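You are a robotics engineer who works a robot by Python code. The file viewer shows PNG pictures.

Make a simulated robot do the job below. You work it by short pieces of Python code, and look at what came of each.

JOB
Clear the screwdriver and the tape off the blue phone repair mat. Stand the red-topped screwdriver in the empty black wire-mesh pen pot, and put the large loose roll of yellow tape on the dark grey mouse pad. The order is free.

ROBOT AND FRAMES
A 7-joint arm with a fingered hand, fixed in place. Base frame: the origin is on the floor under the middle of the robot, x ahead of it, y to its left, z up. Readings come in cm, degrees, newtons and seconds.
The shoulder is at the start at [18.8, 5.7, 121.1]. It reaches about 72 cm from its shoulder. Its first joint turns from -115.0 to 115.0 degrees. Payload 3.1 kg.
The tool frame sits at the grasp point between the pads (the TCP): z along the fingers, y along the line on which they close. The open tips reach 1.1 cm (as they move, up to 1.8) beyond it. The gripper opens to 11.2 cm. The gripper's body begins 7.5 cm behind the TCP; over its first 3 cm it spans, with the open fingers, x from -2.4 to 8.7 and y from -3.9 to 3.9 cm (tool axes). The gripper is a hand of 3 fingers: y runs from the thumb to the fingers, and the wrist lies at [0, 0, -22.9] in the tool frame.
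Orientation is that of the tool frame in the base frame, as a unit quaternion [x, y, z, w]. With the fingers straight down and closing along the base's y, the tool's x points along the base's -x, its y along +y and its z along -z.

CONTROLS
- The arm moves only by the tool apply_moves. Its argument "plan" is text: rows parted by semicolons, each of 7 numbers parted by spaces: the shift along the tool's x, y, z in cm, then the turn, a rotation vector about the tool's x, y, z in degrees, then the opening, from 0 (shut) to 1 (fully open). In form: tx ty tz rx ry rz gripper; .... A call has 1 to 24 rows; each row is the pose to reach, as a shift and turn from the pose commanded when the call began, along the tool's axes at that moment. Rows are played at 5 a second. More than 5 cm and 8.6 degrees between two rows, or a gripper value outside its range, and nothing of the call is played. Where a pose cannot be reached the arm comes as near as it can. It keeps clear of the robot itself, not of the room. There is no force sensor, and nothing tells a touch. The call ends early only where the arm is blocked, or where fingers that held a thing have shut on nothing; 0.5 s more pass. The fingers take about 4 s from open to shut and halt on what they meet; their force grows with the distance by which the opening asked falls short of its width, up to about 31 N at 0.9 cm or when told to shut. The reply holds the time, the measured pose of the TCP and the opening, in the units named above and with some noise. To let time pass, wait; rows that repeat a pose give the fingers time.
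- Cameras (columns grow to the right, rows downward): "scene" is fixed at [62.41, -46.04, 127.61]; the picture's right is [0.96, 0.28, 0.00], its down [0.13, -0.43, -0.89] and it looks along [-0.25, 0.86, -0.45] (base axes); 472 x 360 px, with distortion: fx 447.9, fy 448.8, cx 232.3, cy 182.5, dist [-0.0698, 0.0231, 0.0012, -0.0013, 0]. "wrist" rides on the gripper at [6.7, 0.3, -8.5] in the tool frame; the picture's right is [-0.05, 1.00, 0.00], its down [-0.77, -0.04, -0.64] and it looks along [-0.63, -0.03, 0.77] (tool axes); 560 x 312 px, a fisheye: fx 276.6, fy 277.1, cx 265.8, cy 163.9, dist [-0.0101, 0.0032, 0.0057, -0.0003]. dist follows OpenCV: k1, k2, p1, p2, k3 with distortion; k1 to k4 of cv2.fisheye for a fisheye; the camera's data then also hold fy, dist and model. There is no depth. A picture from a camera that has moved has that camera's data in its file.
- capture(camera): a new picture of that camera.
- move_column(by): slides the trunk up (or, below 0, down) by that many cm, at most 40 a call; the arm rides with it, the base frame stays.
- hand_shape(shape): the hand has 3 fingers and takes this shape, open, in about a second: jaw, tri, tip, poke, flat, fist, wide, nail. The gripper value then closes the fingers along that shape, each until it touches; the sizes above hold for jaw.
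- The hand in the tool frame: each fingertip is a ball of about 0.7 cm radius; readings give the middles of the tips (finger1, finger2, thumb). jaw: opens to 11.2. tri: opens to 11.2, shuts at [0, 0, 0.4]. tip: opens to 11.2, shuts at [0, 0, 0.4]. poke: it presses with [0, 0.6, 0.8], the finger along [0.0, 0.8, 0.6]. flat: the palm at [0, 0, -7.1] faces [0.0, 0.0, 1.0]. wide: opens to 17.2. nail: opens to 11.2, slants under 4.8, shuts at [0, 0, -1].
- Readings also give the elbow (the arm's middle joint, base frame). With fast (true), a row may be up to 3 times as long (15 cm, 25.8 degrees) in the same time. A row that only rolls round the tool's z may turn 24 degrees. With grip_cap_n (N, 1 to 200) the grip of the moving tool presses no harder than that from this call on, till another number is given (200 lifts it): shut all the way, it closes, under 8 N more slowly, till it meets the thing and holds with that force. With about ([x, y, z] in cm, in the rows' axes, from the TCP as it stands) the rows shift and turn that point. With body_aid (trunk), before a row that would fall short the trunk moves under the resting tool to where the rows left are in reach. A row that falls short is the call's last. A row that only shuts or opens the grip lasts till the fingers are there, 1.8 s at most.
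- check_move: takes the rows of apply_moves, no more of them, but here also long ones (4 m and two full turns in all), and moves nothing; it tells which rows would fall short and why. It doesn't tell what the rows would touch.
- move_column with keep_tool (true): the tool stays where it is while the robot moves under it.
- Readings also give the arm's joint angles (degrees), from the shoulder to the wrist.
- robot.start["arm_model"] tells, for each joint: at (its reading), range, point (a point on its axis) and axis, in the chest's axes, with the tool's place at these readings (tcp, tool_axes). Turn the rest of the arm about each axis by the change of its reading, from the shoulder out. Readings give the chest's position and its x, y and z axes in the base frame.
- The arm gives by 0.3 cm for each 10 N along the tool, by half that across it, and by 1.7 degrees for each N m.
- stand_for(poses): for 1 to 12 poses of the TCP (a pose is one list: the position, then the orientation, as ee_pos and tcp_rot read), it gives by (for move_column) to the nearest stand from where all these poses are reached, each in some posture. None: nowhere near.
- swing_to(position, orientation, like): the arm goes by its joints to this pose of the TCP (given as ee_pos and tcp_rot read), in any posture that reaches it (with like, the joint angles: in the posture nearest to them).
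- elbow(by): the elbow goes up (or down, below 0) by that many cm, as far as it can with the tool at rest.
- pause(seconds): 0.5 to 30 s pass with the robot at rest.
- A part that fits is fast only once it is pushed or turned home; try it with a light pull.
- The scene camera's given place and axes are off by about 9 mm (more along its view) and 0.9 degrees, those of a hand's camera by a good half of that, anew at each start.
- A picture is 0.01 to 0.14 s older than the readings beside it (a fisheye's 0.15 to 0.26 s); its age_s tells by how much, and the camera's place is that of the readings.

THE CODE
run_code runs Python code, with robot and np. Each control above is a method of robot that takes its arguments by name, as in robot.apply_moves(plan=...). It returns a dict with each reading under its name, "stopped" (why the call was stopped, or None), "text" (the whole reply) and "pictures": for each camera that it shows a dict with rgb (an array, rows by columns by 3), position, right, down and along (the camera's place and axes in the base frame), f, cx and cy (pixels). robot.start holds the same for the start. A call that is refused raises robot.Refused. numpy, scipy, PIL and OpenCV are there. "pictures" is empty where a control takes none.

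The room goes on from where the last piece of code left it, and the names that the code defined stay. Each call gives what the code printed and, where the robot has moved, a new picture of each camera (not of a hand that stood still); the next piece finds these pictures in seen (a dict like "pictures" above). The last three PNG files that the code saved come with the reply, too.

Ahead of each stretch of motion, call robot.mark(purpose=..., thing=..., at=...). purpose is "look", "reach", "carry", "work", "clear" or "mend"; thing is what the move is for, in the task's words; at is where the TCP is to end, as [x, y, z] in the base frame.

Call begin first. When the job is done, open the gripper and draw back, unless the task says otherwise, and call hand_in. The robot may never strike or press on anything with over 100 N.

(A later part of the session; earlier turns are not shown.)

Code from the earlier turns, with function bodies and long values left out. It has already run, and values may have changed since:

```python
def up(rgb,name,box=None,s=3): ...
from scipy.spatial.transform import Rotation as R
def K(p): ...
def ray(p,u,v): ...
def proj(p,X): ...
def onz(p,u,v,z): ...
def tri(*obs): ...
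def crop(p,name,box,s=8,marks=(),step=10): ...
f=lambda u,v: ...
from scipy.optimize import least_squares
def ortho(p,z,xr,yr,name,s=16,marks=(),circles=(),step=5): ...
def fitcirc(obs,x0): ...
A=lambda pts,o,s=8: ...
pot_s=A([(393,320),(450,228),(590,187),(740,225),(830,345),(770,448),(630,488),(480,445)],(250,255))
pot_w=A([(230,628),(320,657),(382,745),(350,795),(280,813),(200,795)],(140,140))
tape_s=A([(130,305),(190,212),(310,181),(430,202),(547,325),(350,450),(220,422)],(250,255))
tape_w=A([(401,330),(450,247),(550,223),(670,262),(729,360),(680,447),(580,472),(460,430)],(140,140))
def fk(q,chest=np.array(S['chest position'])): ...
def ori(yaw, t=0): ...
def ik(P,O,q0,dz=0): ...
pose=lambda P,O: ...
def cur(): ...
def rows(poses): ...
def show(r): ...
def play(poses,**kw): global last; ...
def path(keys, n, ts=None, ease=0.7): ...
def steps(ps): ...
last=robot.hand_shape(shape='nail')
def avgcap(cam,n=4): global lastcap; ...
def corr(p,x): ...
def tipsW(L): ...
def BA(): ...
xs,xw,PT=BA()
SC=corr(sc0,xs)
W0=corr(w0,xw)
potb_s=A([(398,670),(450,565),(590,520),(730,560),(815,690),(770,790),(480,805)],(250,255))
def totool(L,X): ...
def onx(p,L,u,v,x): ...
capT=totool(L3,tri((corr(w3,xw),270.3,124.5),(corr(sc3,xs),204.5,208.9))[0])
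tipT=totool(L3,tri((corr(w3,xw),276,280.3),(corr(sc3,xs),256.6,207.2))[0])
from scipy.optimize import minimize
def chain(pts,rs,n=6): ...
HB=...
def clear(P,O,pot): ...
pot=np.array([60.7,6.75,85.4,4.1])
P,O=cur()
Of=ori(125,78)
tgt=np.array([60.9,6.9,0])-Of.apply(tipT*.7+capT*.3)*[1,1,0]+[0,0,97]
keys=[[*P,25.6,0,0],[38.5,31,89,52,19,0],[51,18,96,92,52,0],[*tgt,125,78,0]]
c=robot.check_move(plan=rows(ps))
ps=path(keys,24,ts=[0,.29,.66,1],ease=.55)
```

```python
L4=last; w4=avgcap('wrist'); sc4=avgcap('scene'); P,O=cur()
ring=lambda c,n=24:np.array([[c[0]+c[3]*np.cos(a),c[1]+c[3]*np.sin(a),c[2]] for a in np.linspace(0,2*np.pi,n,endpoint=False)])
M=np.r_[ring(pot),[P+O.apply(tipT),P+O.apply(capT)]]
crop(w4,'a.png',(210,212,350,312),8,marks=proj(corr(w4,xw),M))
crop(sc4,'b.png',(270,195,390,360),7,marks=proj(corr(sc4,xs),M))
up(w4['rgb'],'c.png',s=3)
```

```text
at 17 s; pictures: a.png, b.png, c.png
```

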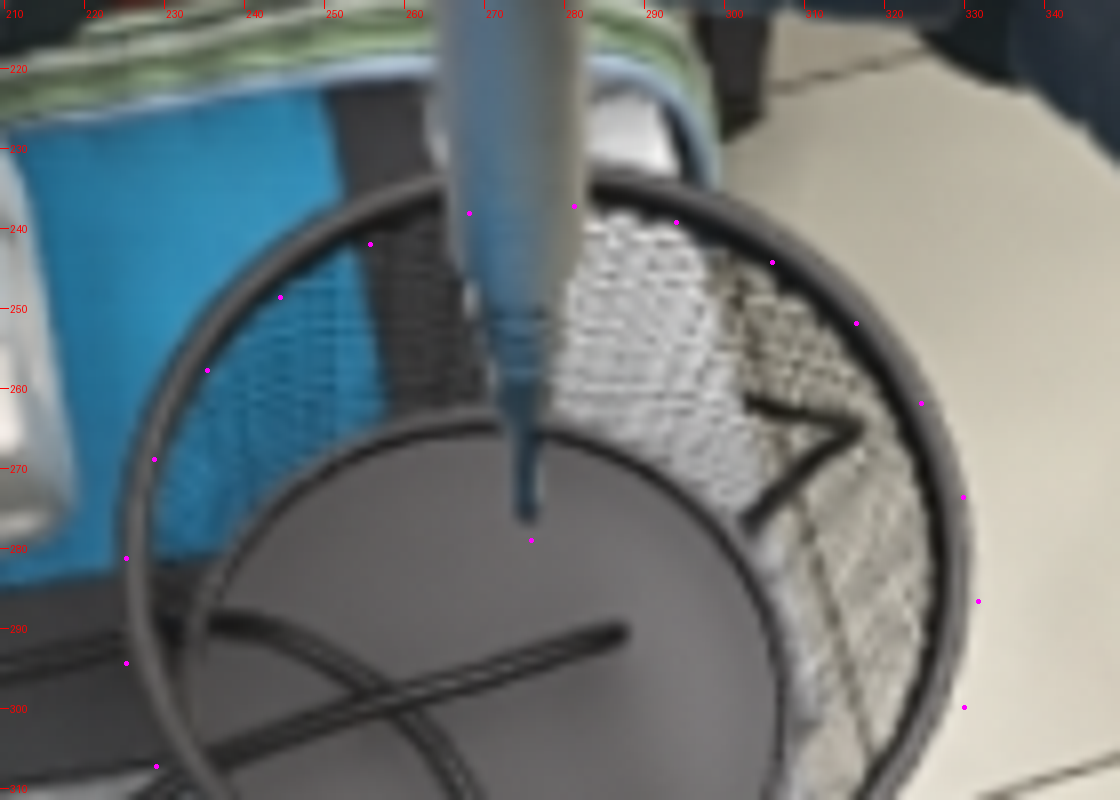

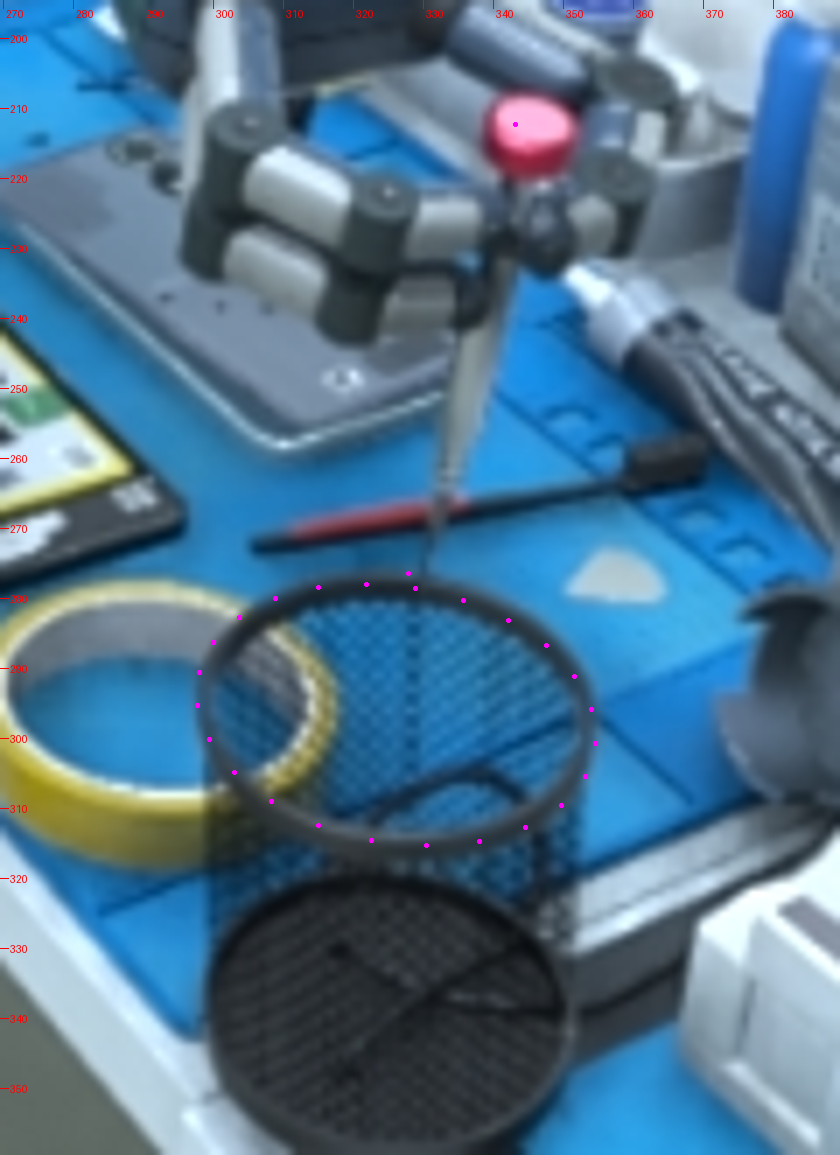

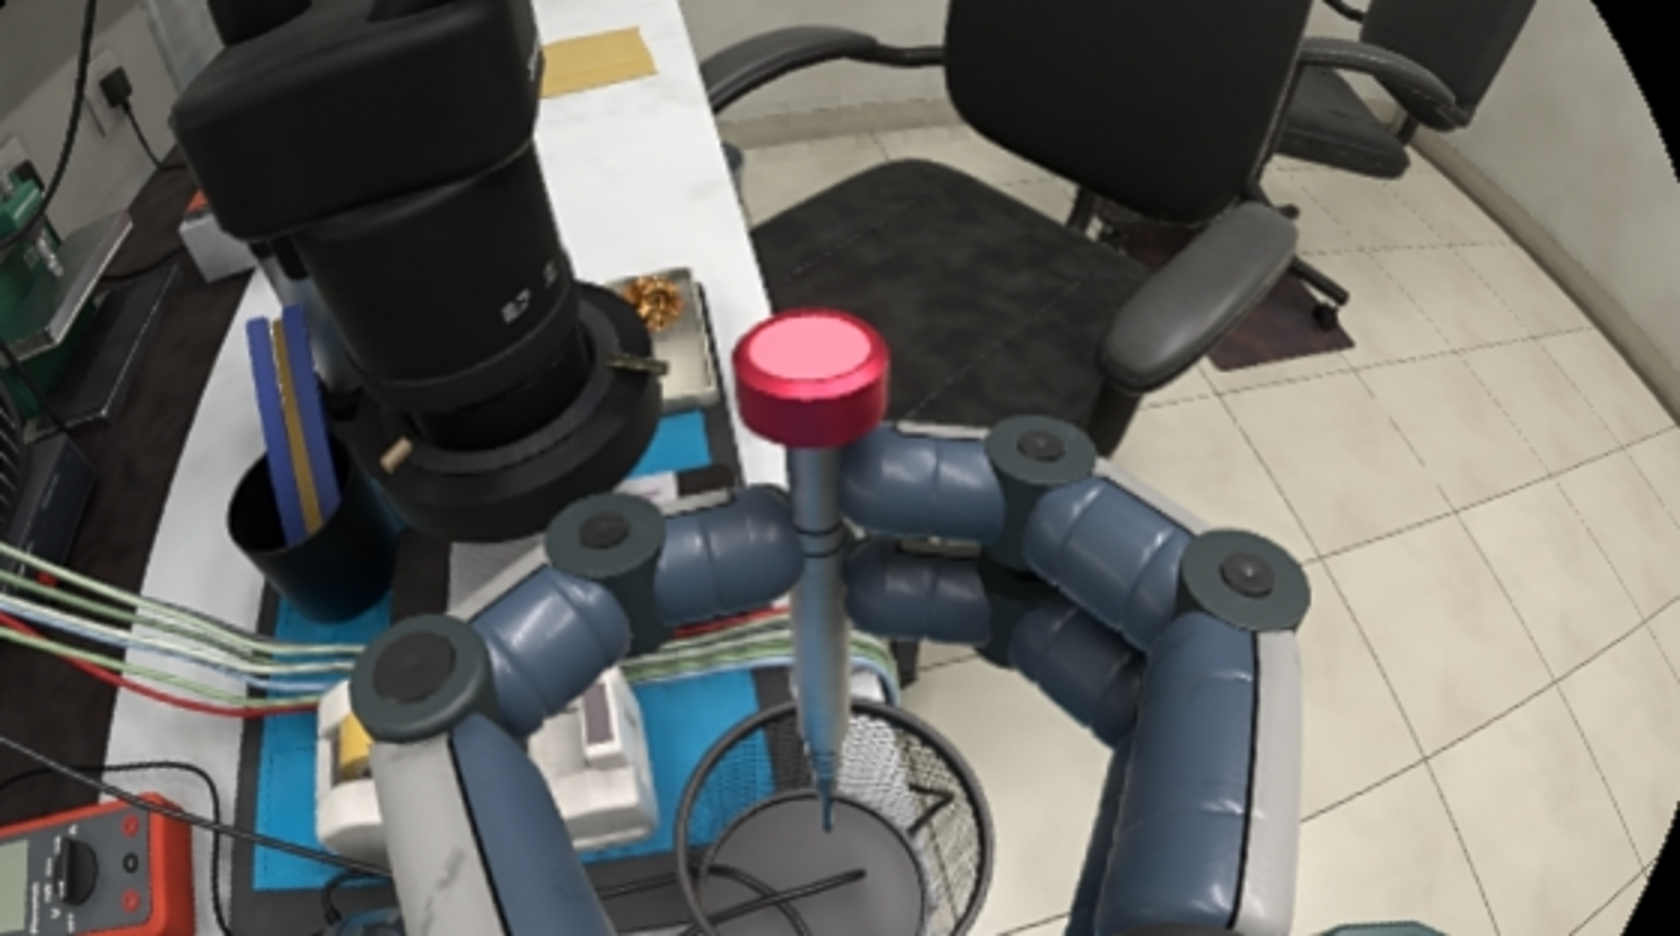

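```python
W4=corr(w4,xw)
pot_w4=A([(135,550),(165,400),(260,270),(400,192),(620,182),(780,240),(905,370),(955,560),(925,720),(165,715)],(210,212))
potb_w4=A([(188,680),(220,570),(330,455),(480,420),(650,460),(760,570),(792,720)],(210,212))
pr,e=fitcirc([(SC,pot_s),(W4,pot_w4)],[62,7,84,4]); print(pr,e)
print(fitcirc([(SC,potb_s),(W4,potb_w4)],[62,7,75,4]))
print(fitcirc([(W0,pot_w),(W4,pot_w4)],[62,7,84,4]))
P,O=cur()
for xy in ([62.0,5.0],[62.3,5.2],[62.5,5.4],[62.6,4.8],[62.8,5.0]):
  for z in (87.2,87.6,88):
    Q=np.array([*xy,z]); print(Q,clear(Q,O,pr).min().round(2),Q+O.apply(tipT)-[*pr[:2],0],Q+O.apply(capT)-[*pr[:2],0])
```

```text
[60.87  6.47 85.64  4.  ] 0.13
(array([61.5 ,  6.91, 77.  ,  4.09]), np.float64(0.17))
(array([61.03,  6.42, 85.08,  4.19]), np.float64(0.16))
[62.   5.  87.2] -0.11 [-0.21  0.75 78.4 ] [ 0.84 -0.89 89.97]
[62.   5.  87.6] 0.27 [-0.21  0.75 78.8 ] [ 0.84 -0.89 90.37]
[62.  5. 88.] 0.66 [-0.21  0.75 79.2 ] [ 0.84 -0.89 90.77]
[62.3  5.2 87.2] -0.07 [ 0.09  0.95 78.4 ] [ 1.14 -0.69 89.97]
[62.3  5.2 87.6] 0.32 [ 0.09  0.95 78.8 ] [ 1.14 -0.69 90.37]
[62.3  5.2 88. ] 0.72 [ 0.09  0.95 79.2 ] [ 1.14 -0.69 90.77]
[62.5  5.4 87.2] -0.04 [ 0.29  1.15 78.4 ] [ 1.34 -0.49 89.97]
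[62.5  5.4 87.6] 0.36 [ 0.29  1.15 78.8 ] [ 1.34 -0.49 90.37]
[62.5  5.4 88. ] 0.76 [ 0.29  1.15 79.2 ] [ 1.34 -0.49 90.77]
[62.6  4.8 87.2] -0.04 [ 0.39  0.55 78.4 ] [ 1.44 -1.09 89.97]
[62.6  4.8 87.6] 0.36 [ 0.39  0.55 78.8 ] [ 1.44 -1.09 90.37]
[62.6  4.8 88. ] 0.75 [ 0.39  0.55 79.2 ] [ 1.44 -1.09 90.77]
[62.8  5.  87.2] -0.0 [ 0.59  0.75 78.4 ] [ 1.64 -0.89 89.97]
[62.8  5.  87.6] 0.39 [ 0.59  0.75 78.8 ] [ 1.64 -0.89 90.37]
[62.8  5.  88. ] 0.79 [ 0.59  0.75 79.2 ] [ 1.64 -0.89 90.77]
at 17 s; pictures: none, as the robot has not moved
```

```python
def line(Q,n,g0,g1=None,ease=.7):
    P,O=cur(); g1=g0 if g1 is None else g1
    s=np.linspace(0,1,n+1)[1:]; s=(1-ease)*s+ease*(1-np.cos(np.pi*s))/2
    return [(P+(np.array(Q)-P)*k,O,g0+(g1-g0)*k) for k in s]
robot.mark(purpose='carry',thing='red-topped screwdriver',at=[62.5,5.2,87.7])
r=play(line([62.5,5.2,87.7],10,0))
L5=last
crop(seen['scene'],'a.png',(270,230,390,360),8); up(seen['wrist']['rgb'],'b.png',s=3)
```

```text
stopped None
clock 19.4
ee_pos [62.47, 5.39, 87.74]
tcp_rot [0.688, -0.359, 0.56, 0.29]
gripper_width 0.4
shape nail
fingertips [[0.97, 0.67, -1.01], [-0.99, 0.87, -1.03], [0.02, -1.02, -1.14]]
joint angles [-5.6, -31.4, 74.2, 78.6, -82.8, 80.4, -117.2]
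chest position [0.31, 0.23, 108.13]
at 19 s; pictures: scene, wrist, a.png, b.png
```

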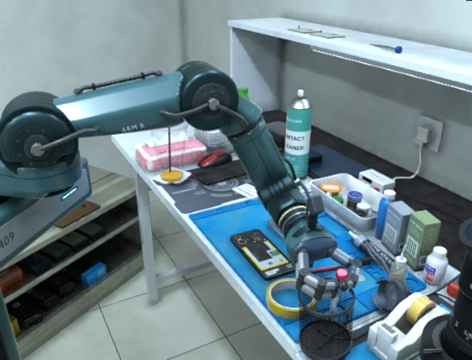

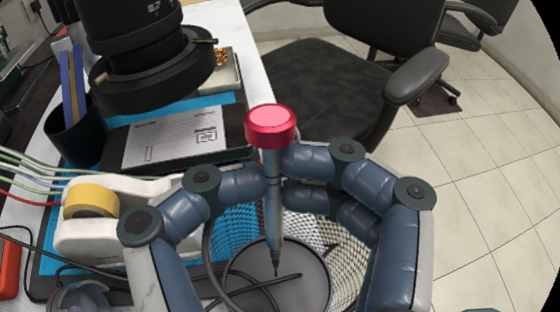

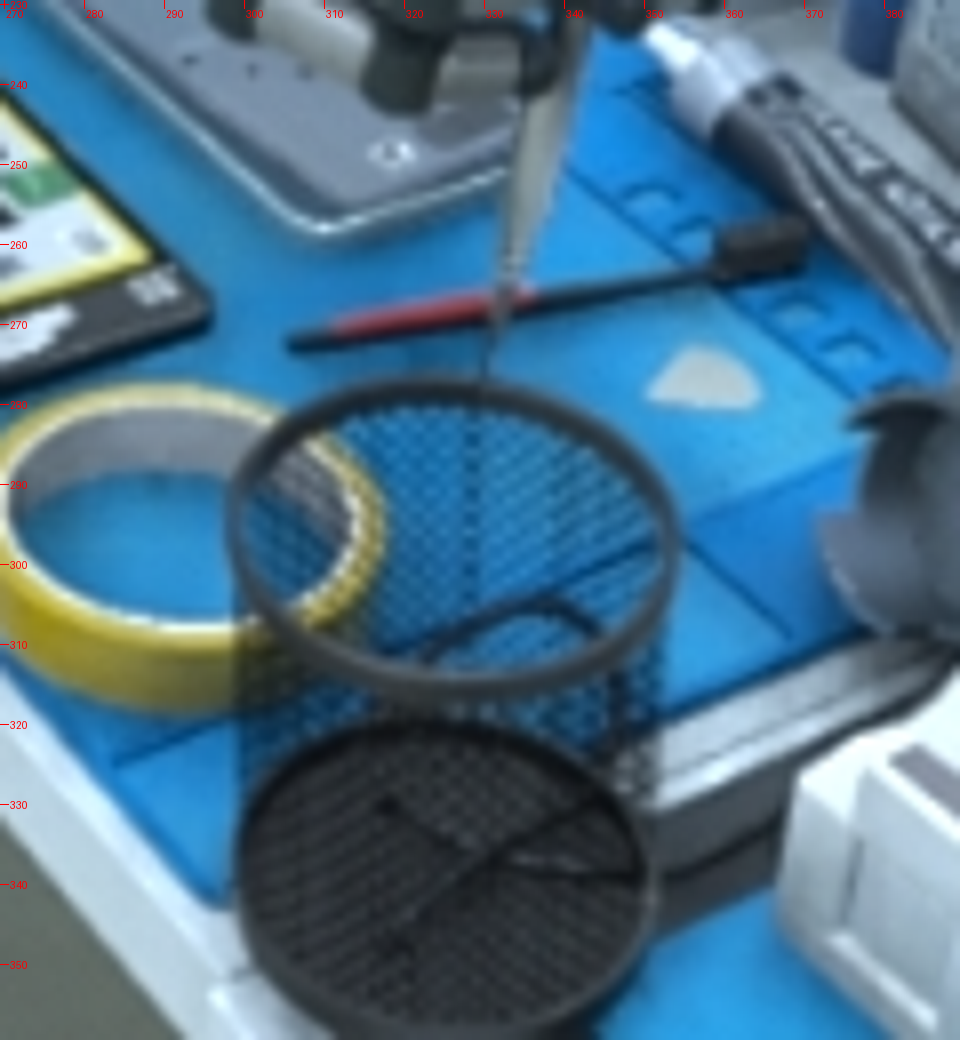

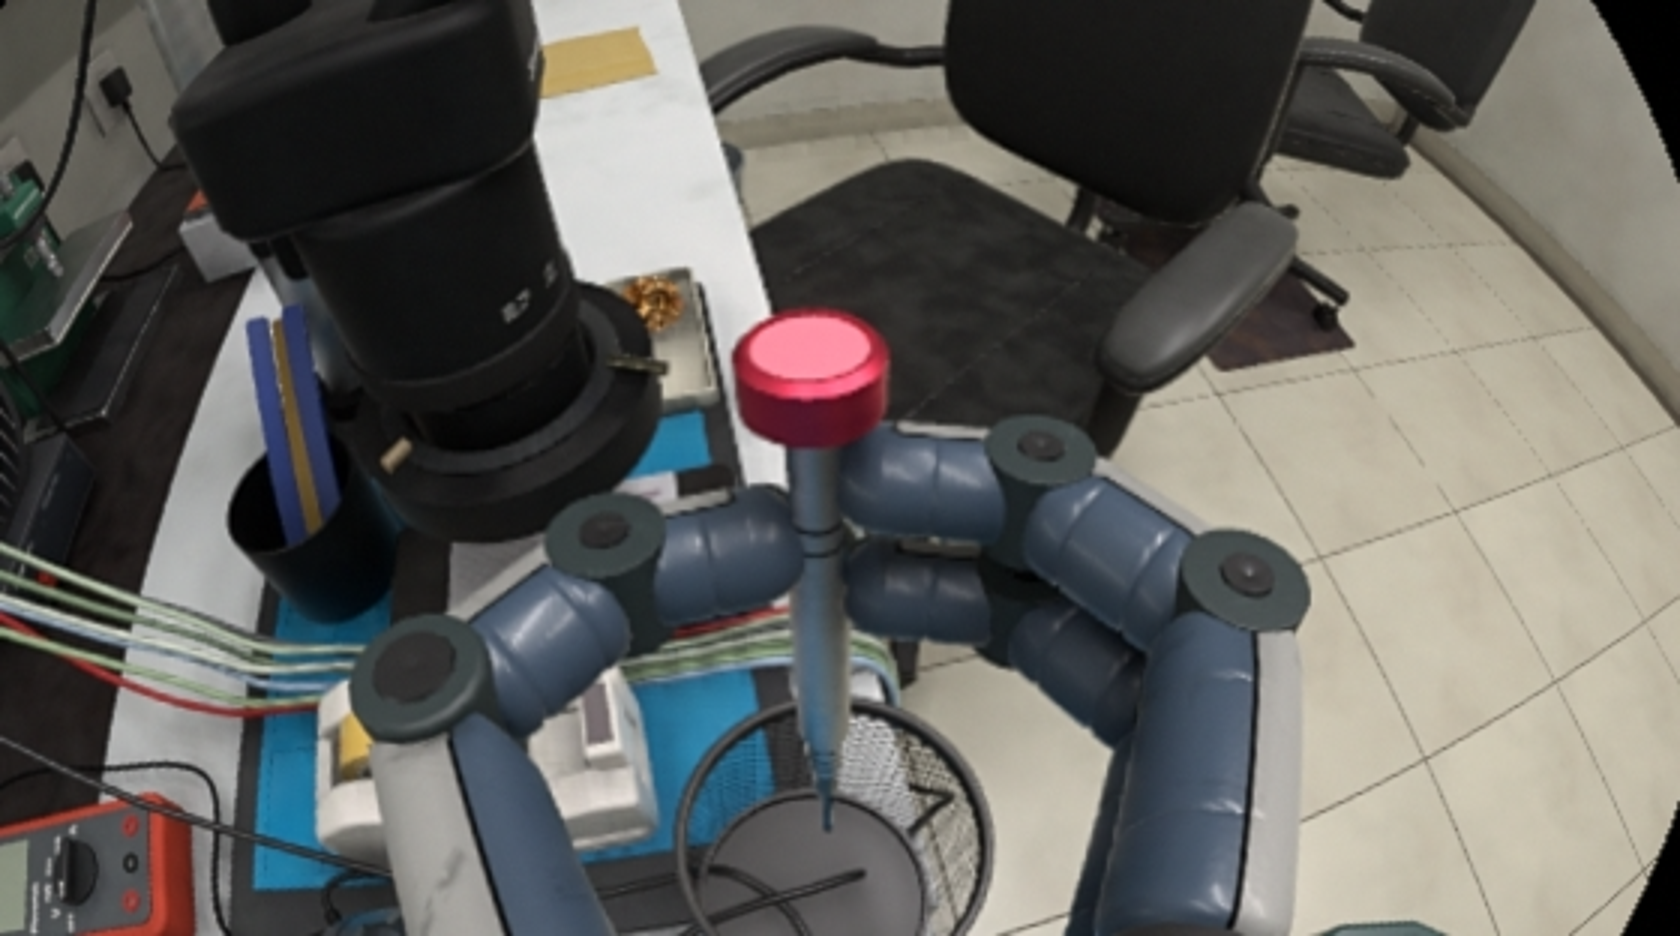

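```python
P,O=cur()
robot.mark(purpose='clear',thing='red-topped screwdriver',at=[61,7.5,93])
r=play([(P,O,.1),(P,O,.28)])
w6=avgcap('wrist',2); sc6=avgcap('scene',3)
crop(sc6,'a.png',(270,230,390,360),8); up(w6['rgb'],'b.png',s=3)
```

```text
stopped None
clock 21.2
ee_pos [62.47, 5.37, 87.76]
tcp_rot [0.688, -0.36, 0.559, 0.29]
gripper_width 2.99
shape nail
fingertips [[1.03, 2.25, -0.93], [-0.97, 2.18, -1.01], [0.0, -2.31, -1.15]]
joint angles [-5.6, -31.4, 74.1, 78.7, -82.8, 80.3, -117.2]
chest position [0.3, 0.22, 108.13]
at 21 s; pictures: scene, wrist, a.png, b.png
```

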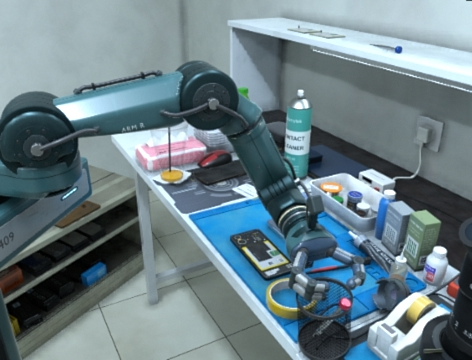

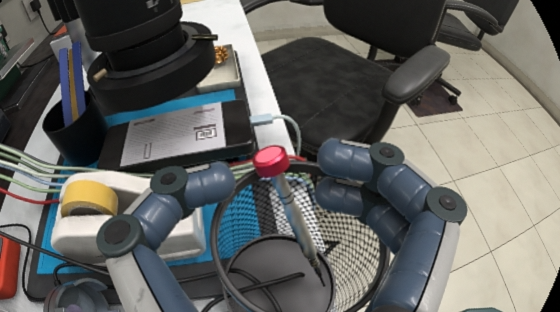

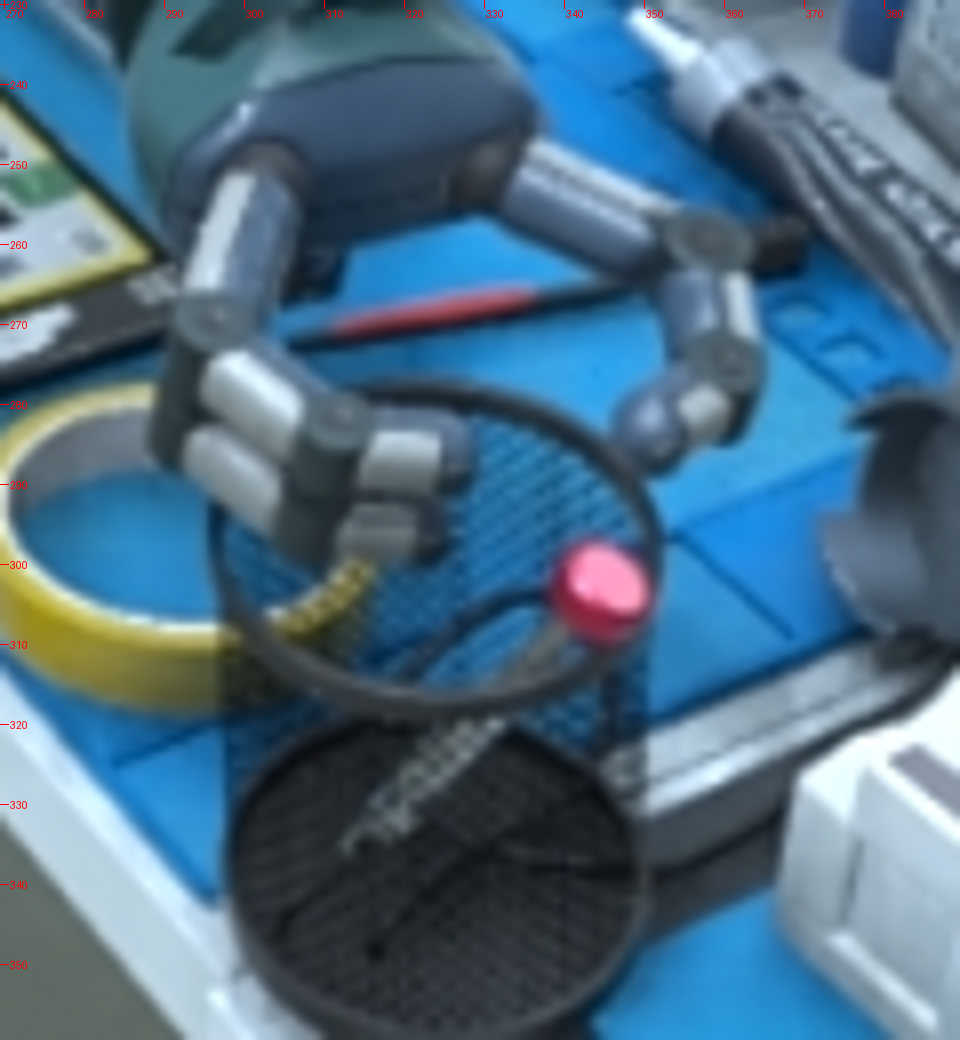

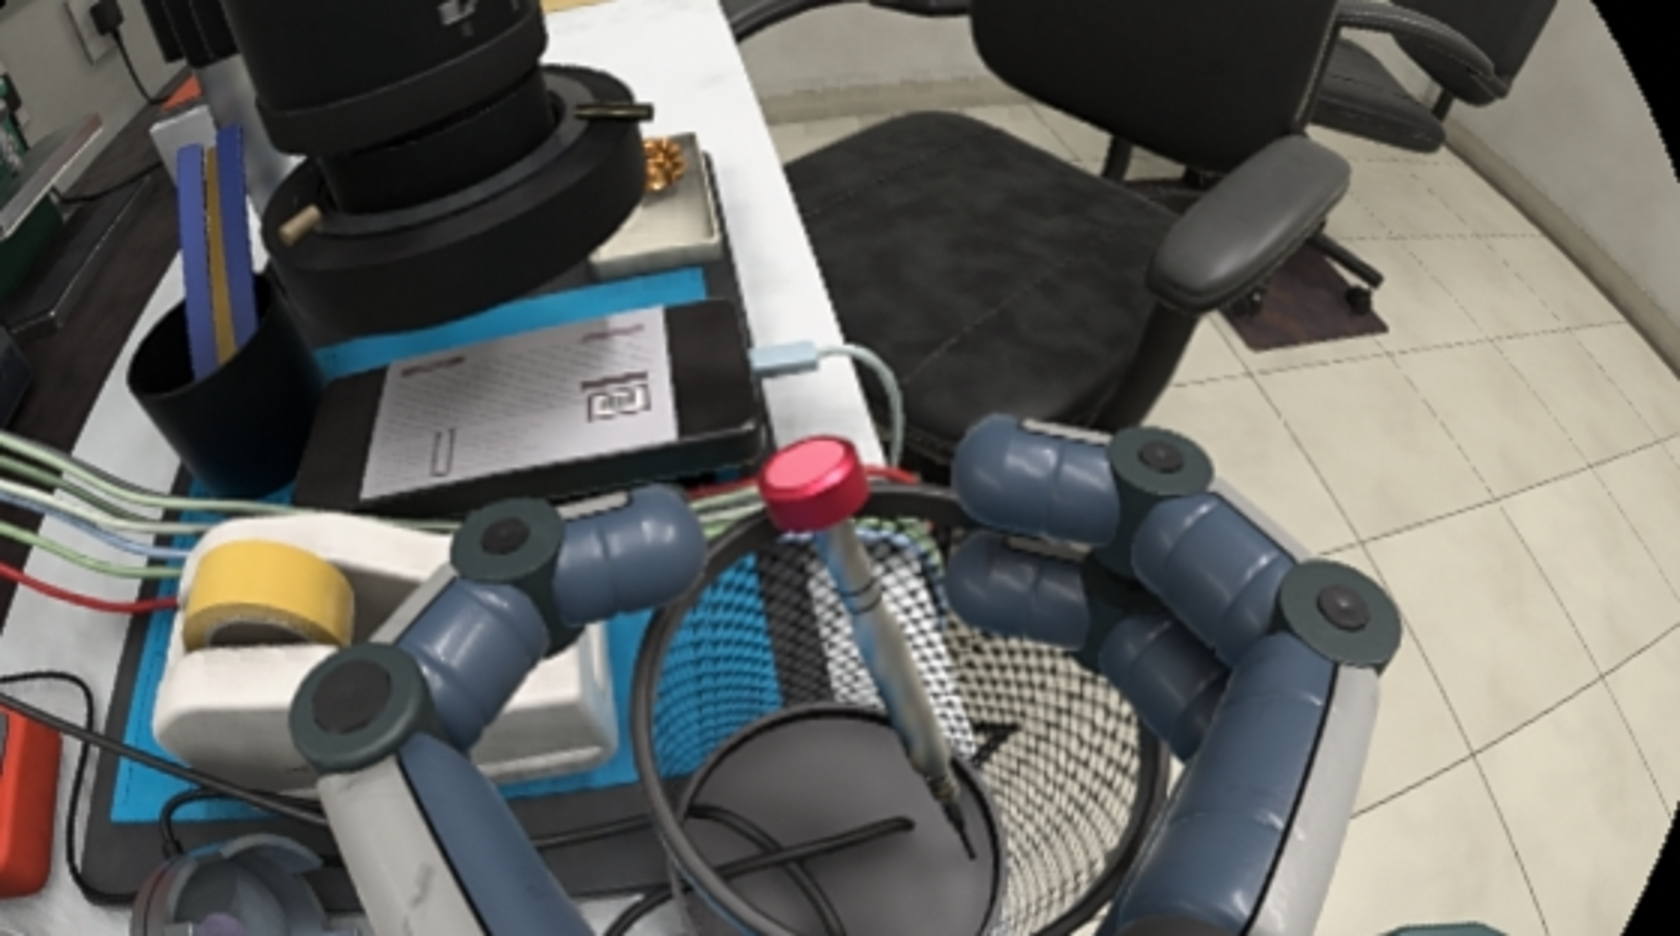

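```python
def handpts(g):
    w=g*11.2/2+.7
    if g<.43: fg=[(w,-1),(w+1.2,-2.05),(w*.4+3.75,-4.3),(2.3,-8)]
    else: fg=[(w,.5),(w,-1.4),(w*.4+3.2,-4.3),(2.3,-8)]
    o=[]
    for x,sg in ((1,1),(-1,1),(0,-1)): o+=chain([(x,sg*y,z) for y,z in fg],[.8,1.1,1.2,1.2],4)
    o+=chain([(0,0,-10),(0,0,-23)],[4,4.5],5)+[[7.3,.3,-9.3,2.3],[-3,0,-10,2.2]]
    return np.array(o)
def cylclear(ps,c):
    out=[]
    for P,O,g in ps:
        H=handpts(g); X=P+O.apply(H[:,:3])
        out.append((np.hypot(np.maximum(np.linalg.norm(X[:,:2]-c[:2],axis=1)-c[3],0),np.maximum(X[:,2]-c[2],0))-H[:,3]).min())
    return np.round(out,1)
P,O=cur()
keys=[[*P,125,78,.28],[61.3,7.2,91.8,121,70,.32],[55.8,14.3,91.5,92,28,.72],[54.5,16.2,87,74,3,.98],[54.5,16.2,83,72,0,1]]
ps=path(keys,22,ts=[0,.18,.55,.85,1],ease=.5); print(steps(ps))
print(cylclear(ps,np.array([60.7,6.3,85.8,4.2])));print(cylclear(ps,np.array([63.7,4.6,87.6,.9])))
print(robot.check_move(plan=rows(ps))['text'])
```

```text
(np.float64(1.66), np.float64(9.31))
[1.1 2.1 3.1 4.1 4.6 4.7 4.8 4.2 5.  5.2 5.5 5.7 5.5 5.  4.4 3.8 3.4 3.1 2.9 2.7 2.7 2.7]
[1.7 2.4 3.4 4.3 5.1 5.6 6.4 5.9 7.  7.9 8.7 9.1 9.2 9.1 9.  8.8 8.6 8.4 8.3 8.2 8.2 8.2]
every row is in reach
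fingertips at the last pose, as now bent (base frame): [[52.1, 16.0, 84.1], [52.7, 17.9, 84.1], [56.7, 15.5, 84.2]]
at 21 s; pictures: scene, wrist
```

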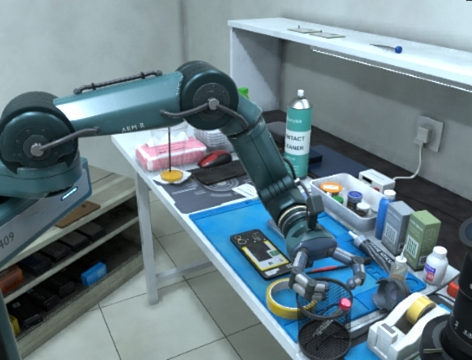

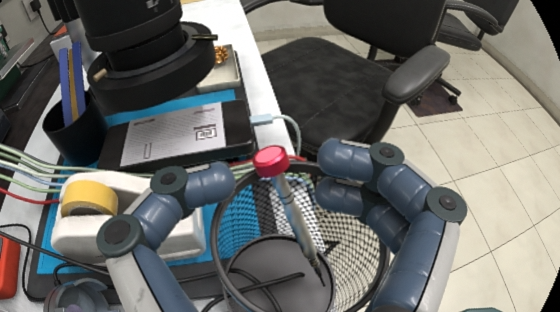

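```python
ps=path(keys,24,ts=[0,.17,.56,.86,1],ease=.45); print(steps(ps))
robot.mark(purpose='reach',thing='large loose roll of yellow tape',at=[54.6,16,76.6])
r=play(ps); L7=last
w7=avgcap('wrist',3); sc7=avgcap('scene',3)
tape=np.array([54.59,15.97,77.03,4.6])
crop(sc7,'a.png',(240,210,390,360),7); crop(w7,'b.png',(0,0,560,312),3,marks=proj(corr(w7,xw),ring(tape)),step=20)
```

```text
(np.float64(1.4), np.float64(7.84))
stopped None
clock 26.4
ee_pos [54.44, 16.13, 83.1]
tcp_rot [-0.586, 0.81, 0.0, -0.001]
gripper_width 11.08
shape nail
fingertips [[1.01, 6.31, 0.36], [-1.03, 6.24, 0.34], [-0.04, -6.34, 0.22]]
joint angles [2.3, -28.1, 50.2, 87.3, -0.1, 42.5, -135.9]
chest position [0.31, 0.18, 108.12]
at 26 s; pictures: scene, wrist, a.png, b.png
```

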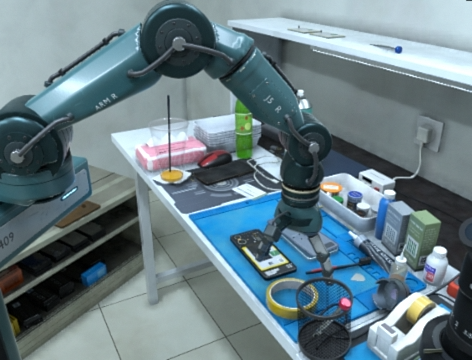

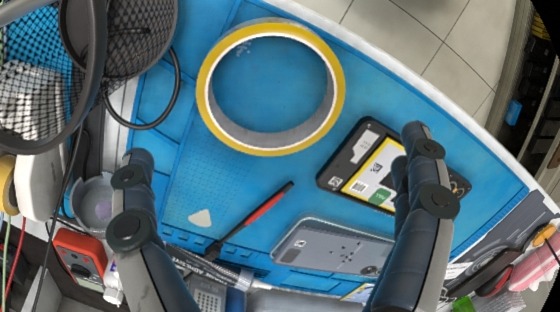

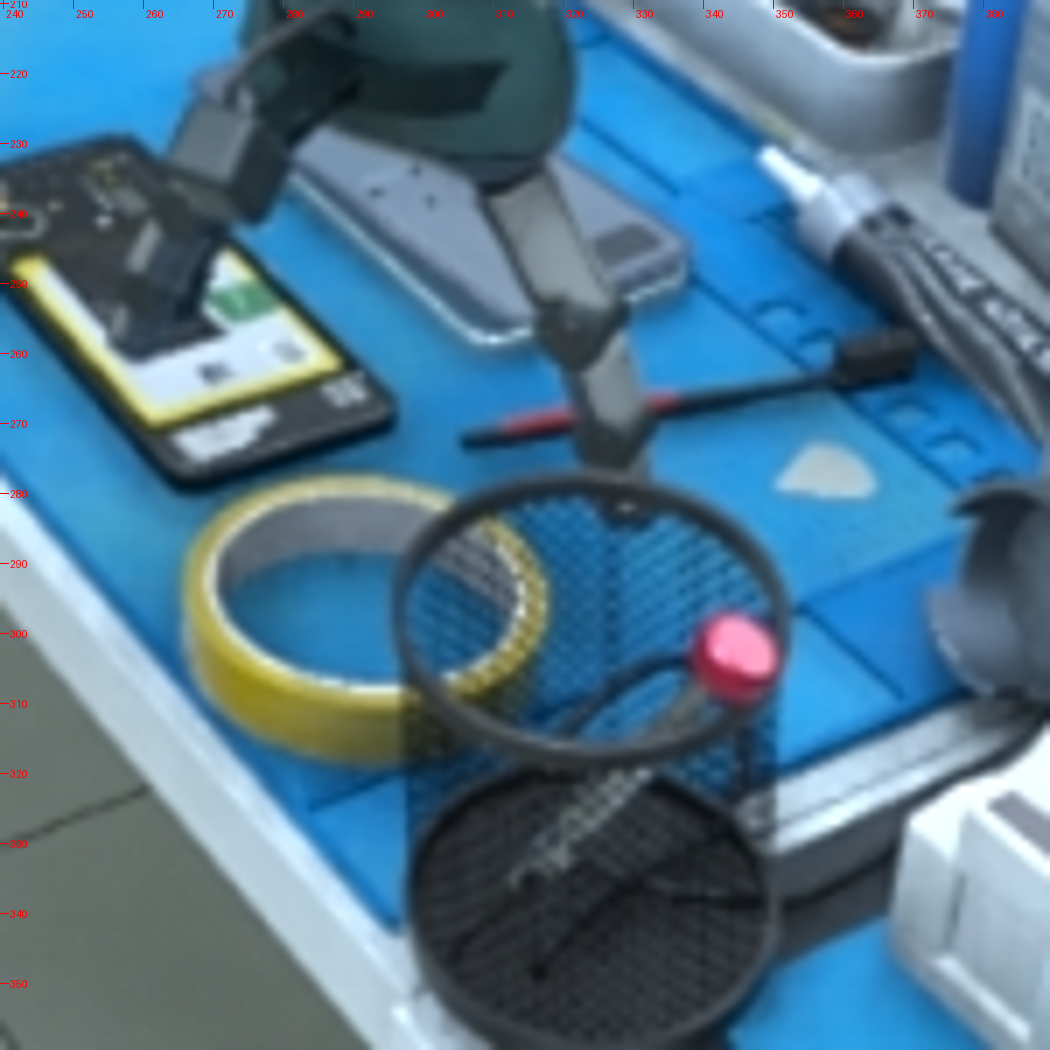

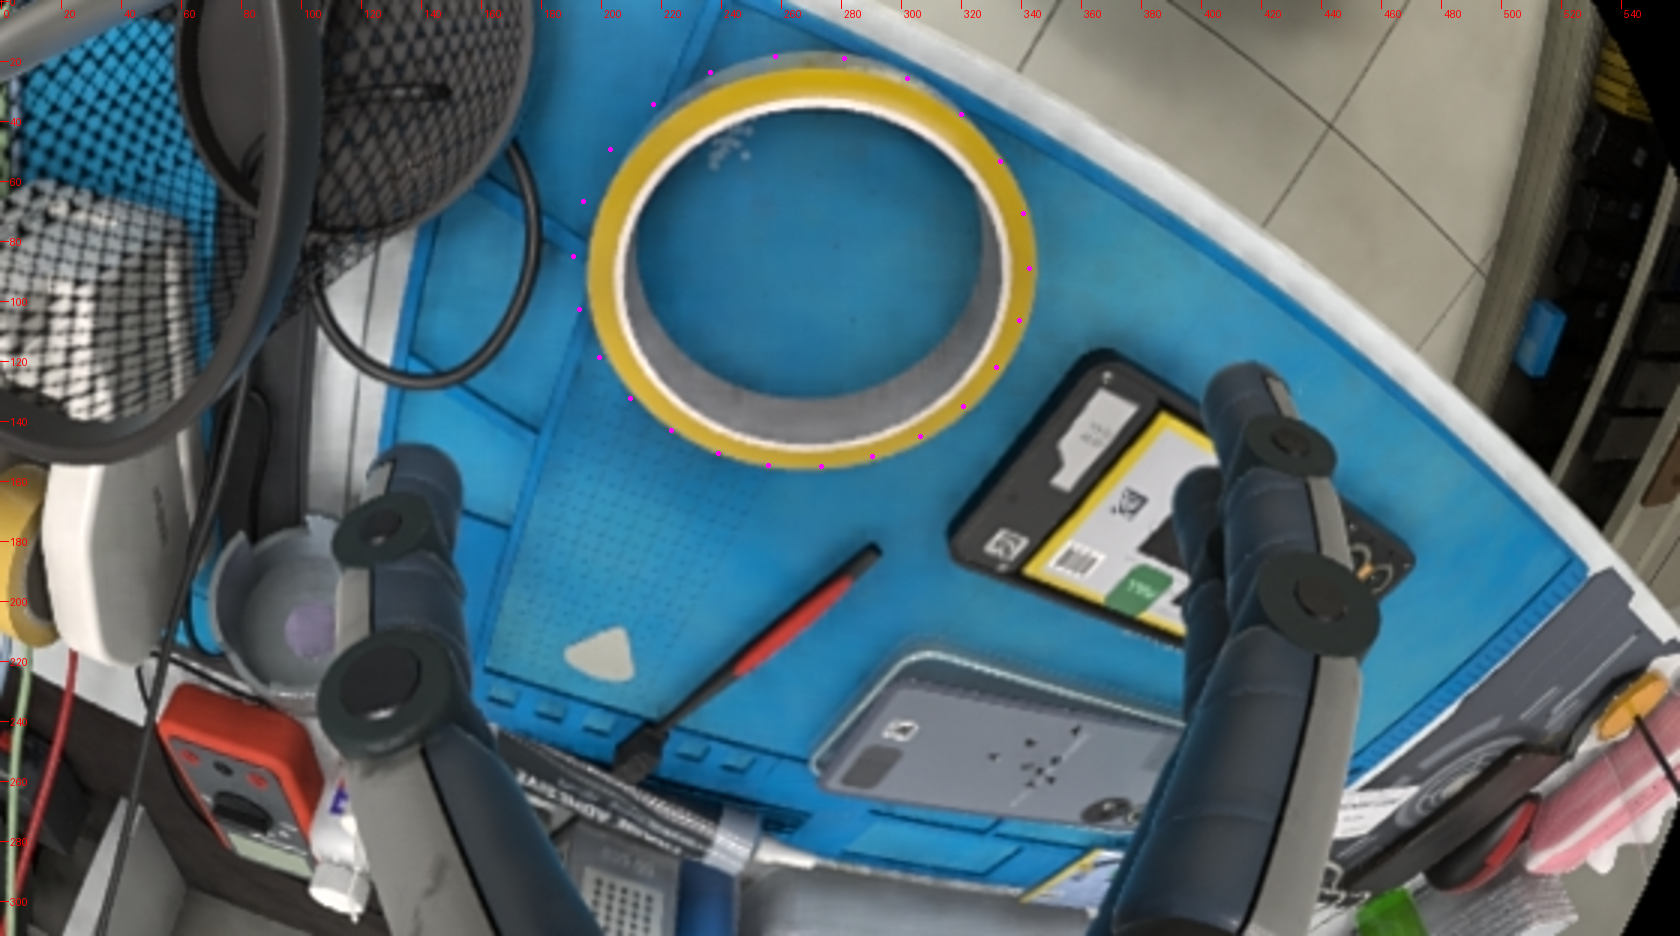

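```python
W7=corr(w7,xw)
tape_w7=[f(*p) for p in [(587,270),(615,175),(700,98),(820,68),(930,95),(1010,175),(1037,275),(1005,370),(920,443),(810,469),(700,446),(620,375)]]
tape,e=fitcirc([(SC,tape_s),(W7,tape_w7),(W0,tape_w)],[55,16,77,4]); print(tape,e)
print(fitcirc([(SC,tape_s),(W7,tape_w7)],[55,16,77,4]))
for z in (77.0,77.2,77.4):
    X=np.array([onz(W7,*p,z) for p in tape_w7]); q=least_squares(lambda q:np.linalg.norm(X[:,:2]-q[:2],axis=1)-q[2],[55,16,4]); print(z,q.x,q.fun.std())
ortho(W7,75.8,(42,72),(2,30),'a.png',s=30,circles=[(*t[:2],.8) for t in tipsW(L7)])
ortho(W0,75.3,(10,42),(36,64),'b.png',s=30,circles=[(25.3,48.6,4.5)])
```

```text
[54.51 16.07 77.05  4.56] 0.12
(array([54.48, 16.3 , 76.76,  4.58]), np.float64(0.05))
77.0 [54.45 16.21  4.54] 0.031434414447746334
77.2 [54.42 16.12  4.48] 0.03101781607598001
77.4 [54.39 16.03  4.42] 0.03060121770421212
at 26 s; pictures: a.png, b.png
```

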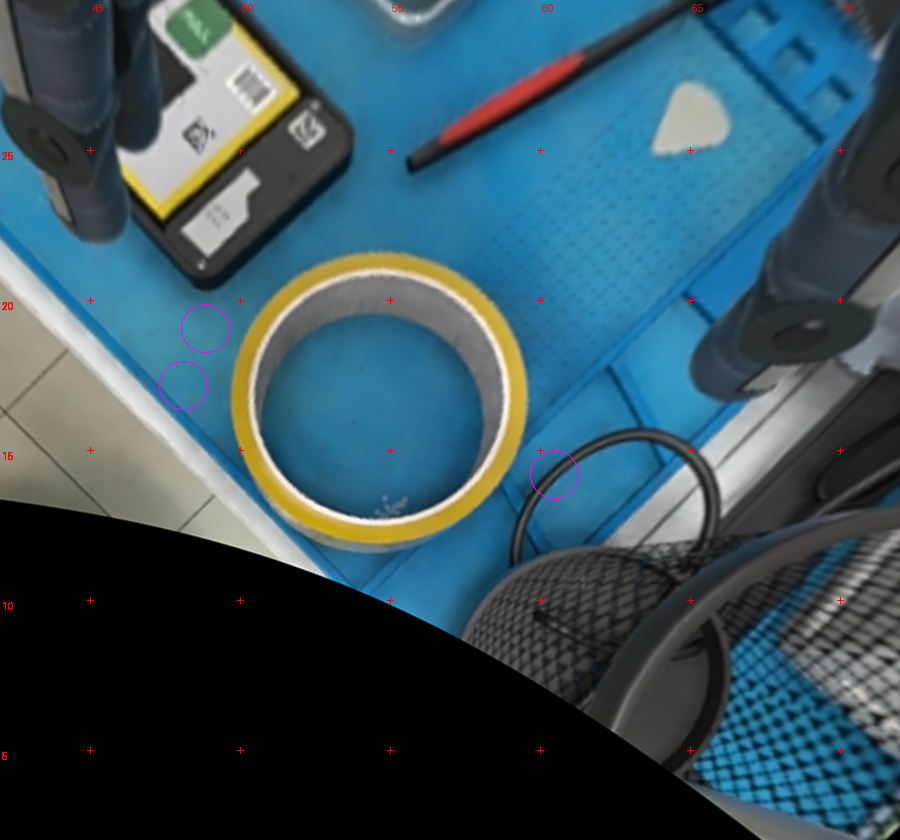

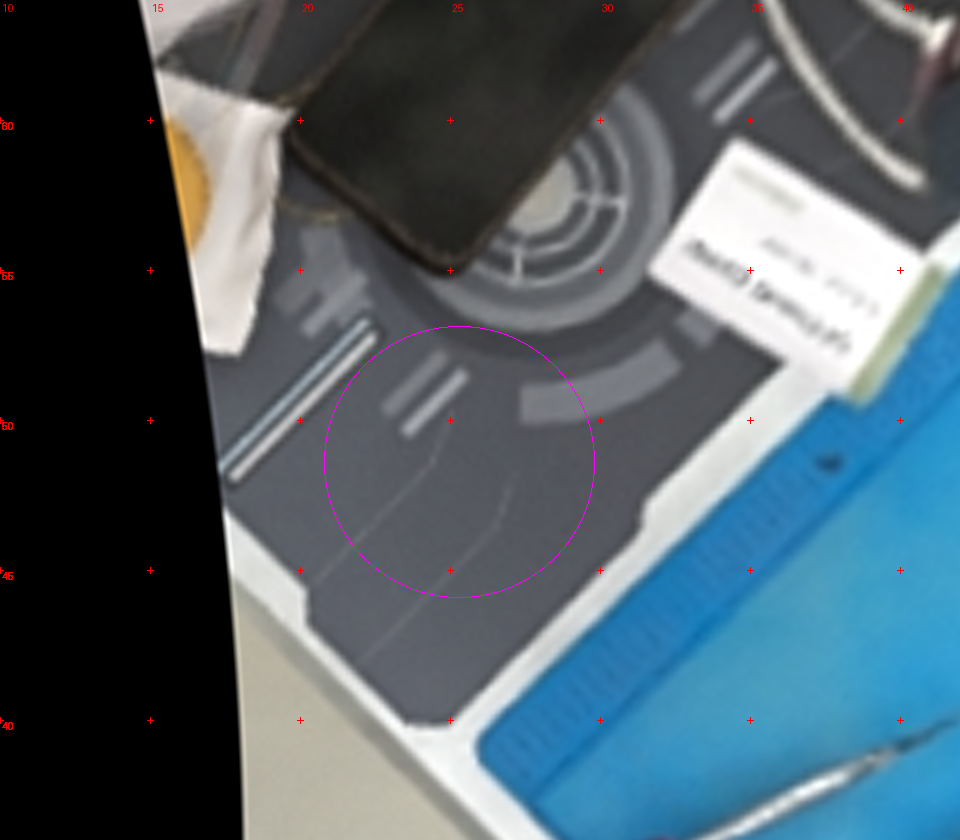

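```python
P,O=cur()
robot.mark(purpose='reach',thing='large loose roll of yellow tape',at=[54.45,16.15,76.85])
ps=path([[*P,72,0,1],[54.45,16.15,76.85,78,0,.94]],8); print(steps(ps),cylclear(ps,np.array([60.7,6.3,85.8,4.2])))
r=play(ps)
w8=avgcap('wrist',2); up(w8['rgb'],'a.png',s=3)
```

```text
(np.float64(1.07), np.float64(1.03)) [2.6 2.7 2.8 3.  2.9 2.4 2.1 2. ]
stopped None
clock 28.5
ee_pos [54.3, 16.29, 76.91]
tcp_rot [-0.63, 0.777, -0.001, -0.002]
gripper_width 10.65
shape nail
fingertips [[1.03, 5.98, 0.48], [-0.96, 5.99, 0.51], [0.03, -6.03, 0.33]]
joint angles [2.2, -28.1, 61.2, 83.8, -0.1, 35.0, -142.0]
chest position [0.31, 0.18, 108.12]
at 28 s; pictures: scene, wrist, a.png
```

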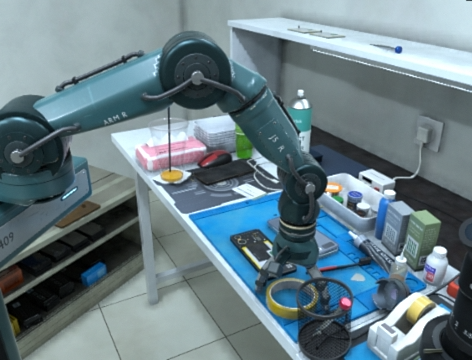

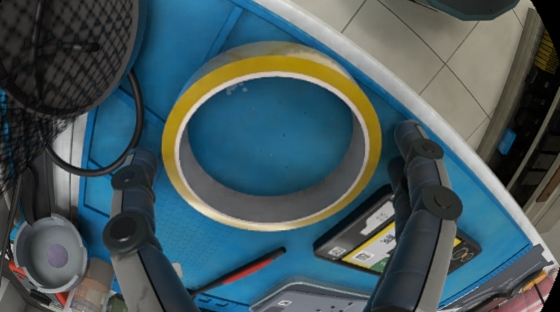

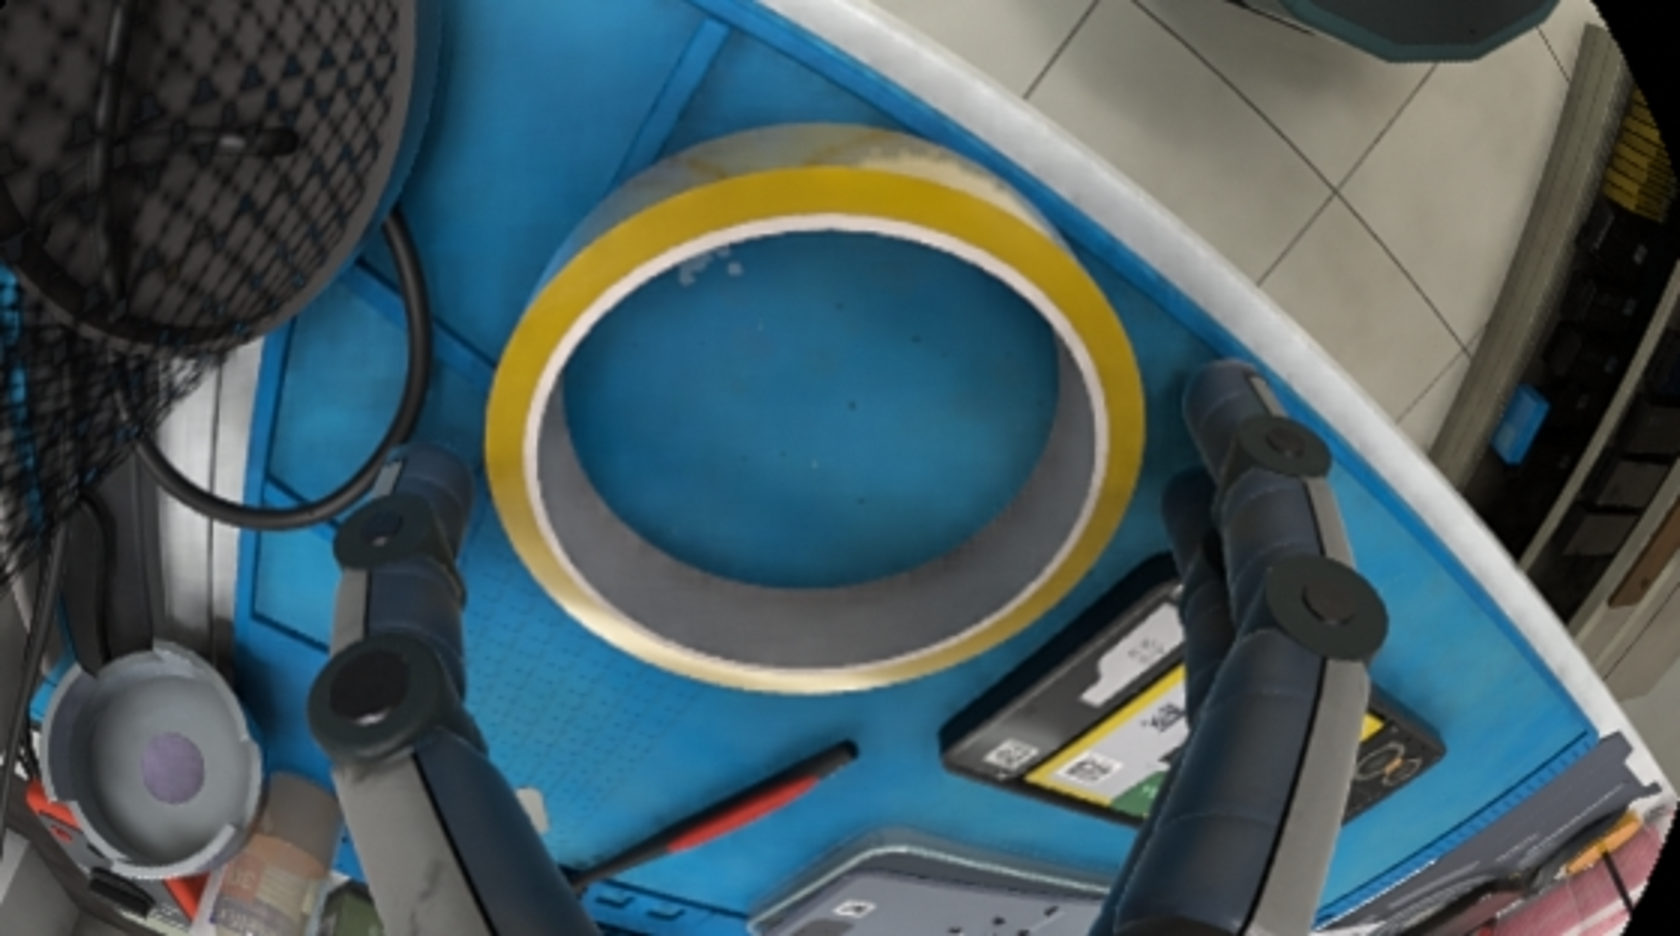

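```python
L8=last; W8=corr(w8,xw)
tape_w8=[f(*p) for p in [(485,440),(530,305),(650,207),(830,166),(990,205),(1100,300),(1145,430),(1100,560),(980,657),(820,693),(660,660),(535,565)]]
print(fitcirc([(W8,tape_w8),(W7,tape_w7)],[55,16,77,4]))
P,O=cur()
r=play([(P,O,.70)],grip_cap_n=12); Lg=last
```

```text
(array([54.45, 16.09, 77.27,  4.45]), np.float64(0.05))
stopped None
clock 29.8
ee_pos [54.31, 16.28, 76.89]
tcp_rot [-0.63, 0.777, -0.001, -0.002]
gripper_width 8.41
shape nail
fingertips [[1.04, 4.81, 0.52], [-1.0, 4.68, 0.51], [-0.13, -5.06, 0.42]]
joint angles [2.2, -28.1, 61.2, 83.8, 0.0, 35.0, -142.0]
chest position [0.32, 0.18, 108.12]
at 30 s; pictures: scene, wrist
```

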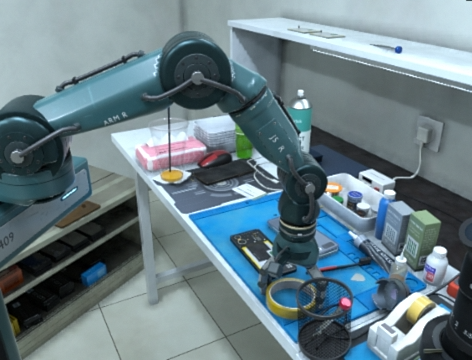

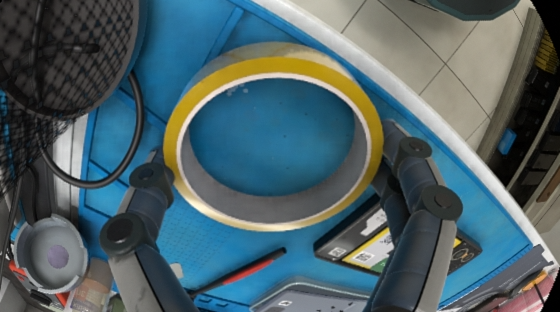

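```python
P,O=cur()
keys=[[*P,78,0,.64],[53.7,17.0,81.3,78,0,.64],[40,33,84,102,0,.64],[26.5,47.3,82,123,0,.64],[25.3,48.7,79.3,125,0,.64]]
ps=path(keys,24,ts=[0,.17,.52,.87,1],ease=.5); print(steps(ps))
c1=cylclear(ps,np.array([60.7,6.3,85.8,4.2])); c2=cylclear(ps,np.array([14.3,57.3,98,5.5])); print(c1,c2)
assert c1.min()>1.5 and c2.min()>1.5
robot.mark(purpose='carry',thing='large loose roll of yellow tape',at=[25.3,48.7,76.9])
r=play(ps); L9=last
w9=avgcap('wrist',3); sc9=avgcap('scene',3)
up(w9['rgb'],'a.png',s=3); crop(sc9,'b.png',(130,110,290,240),7)
```

```text
(np.float64(4.05), np.float64(4.77))
[ 2.4  2.7  3.2  3.9  4.4  5.   6.6  8.7 11.4 14.6 18.  21.2 24.  27.1 30.3 33.3 35.9 38.  39.4 40.3 40.9 41.3 41.5 41.6] [46.  45.9 45.7 45.5 45.2 44.6 43.  40.5 37.3 33.6 29.8 26.4 23.2 19.6 16.  12.7  9.8  7.5  5.9  5.   4.3  3.8  3.5  3.4]
stopped None
clock 35.0
ee_pos [25.3, 48.52, 79.35]
tcp_rot [0.887, -0.462, 0.0, -0.003]
gripper_width 8.07
shape nail
fingertips [[1.05, 4.81, 0.46], [-0.97, 4.61, 0.45], [0.07, -4.93, 0.39]]
joint angles [-35.8, -43.1, 61.8, 73.6, -0.3, 44.1, -136.0]
chest position [0.07, 0.33, 108.07]
at 35 s; pictures: scene, wrist, a.png, b.png
```

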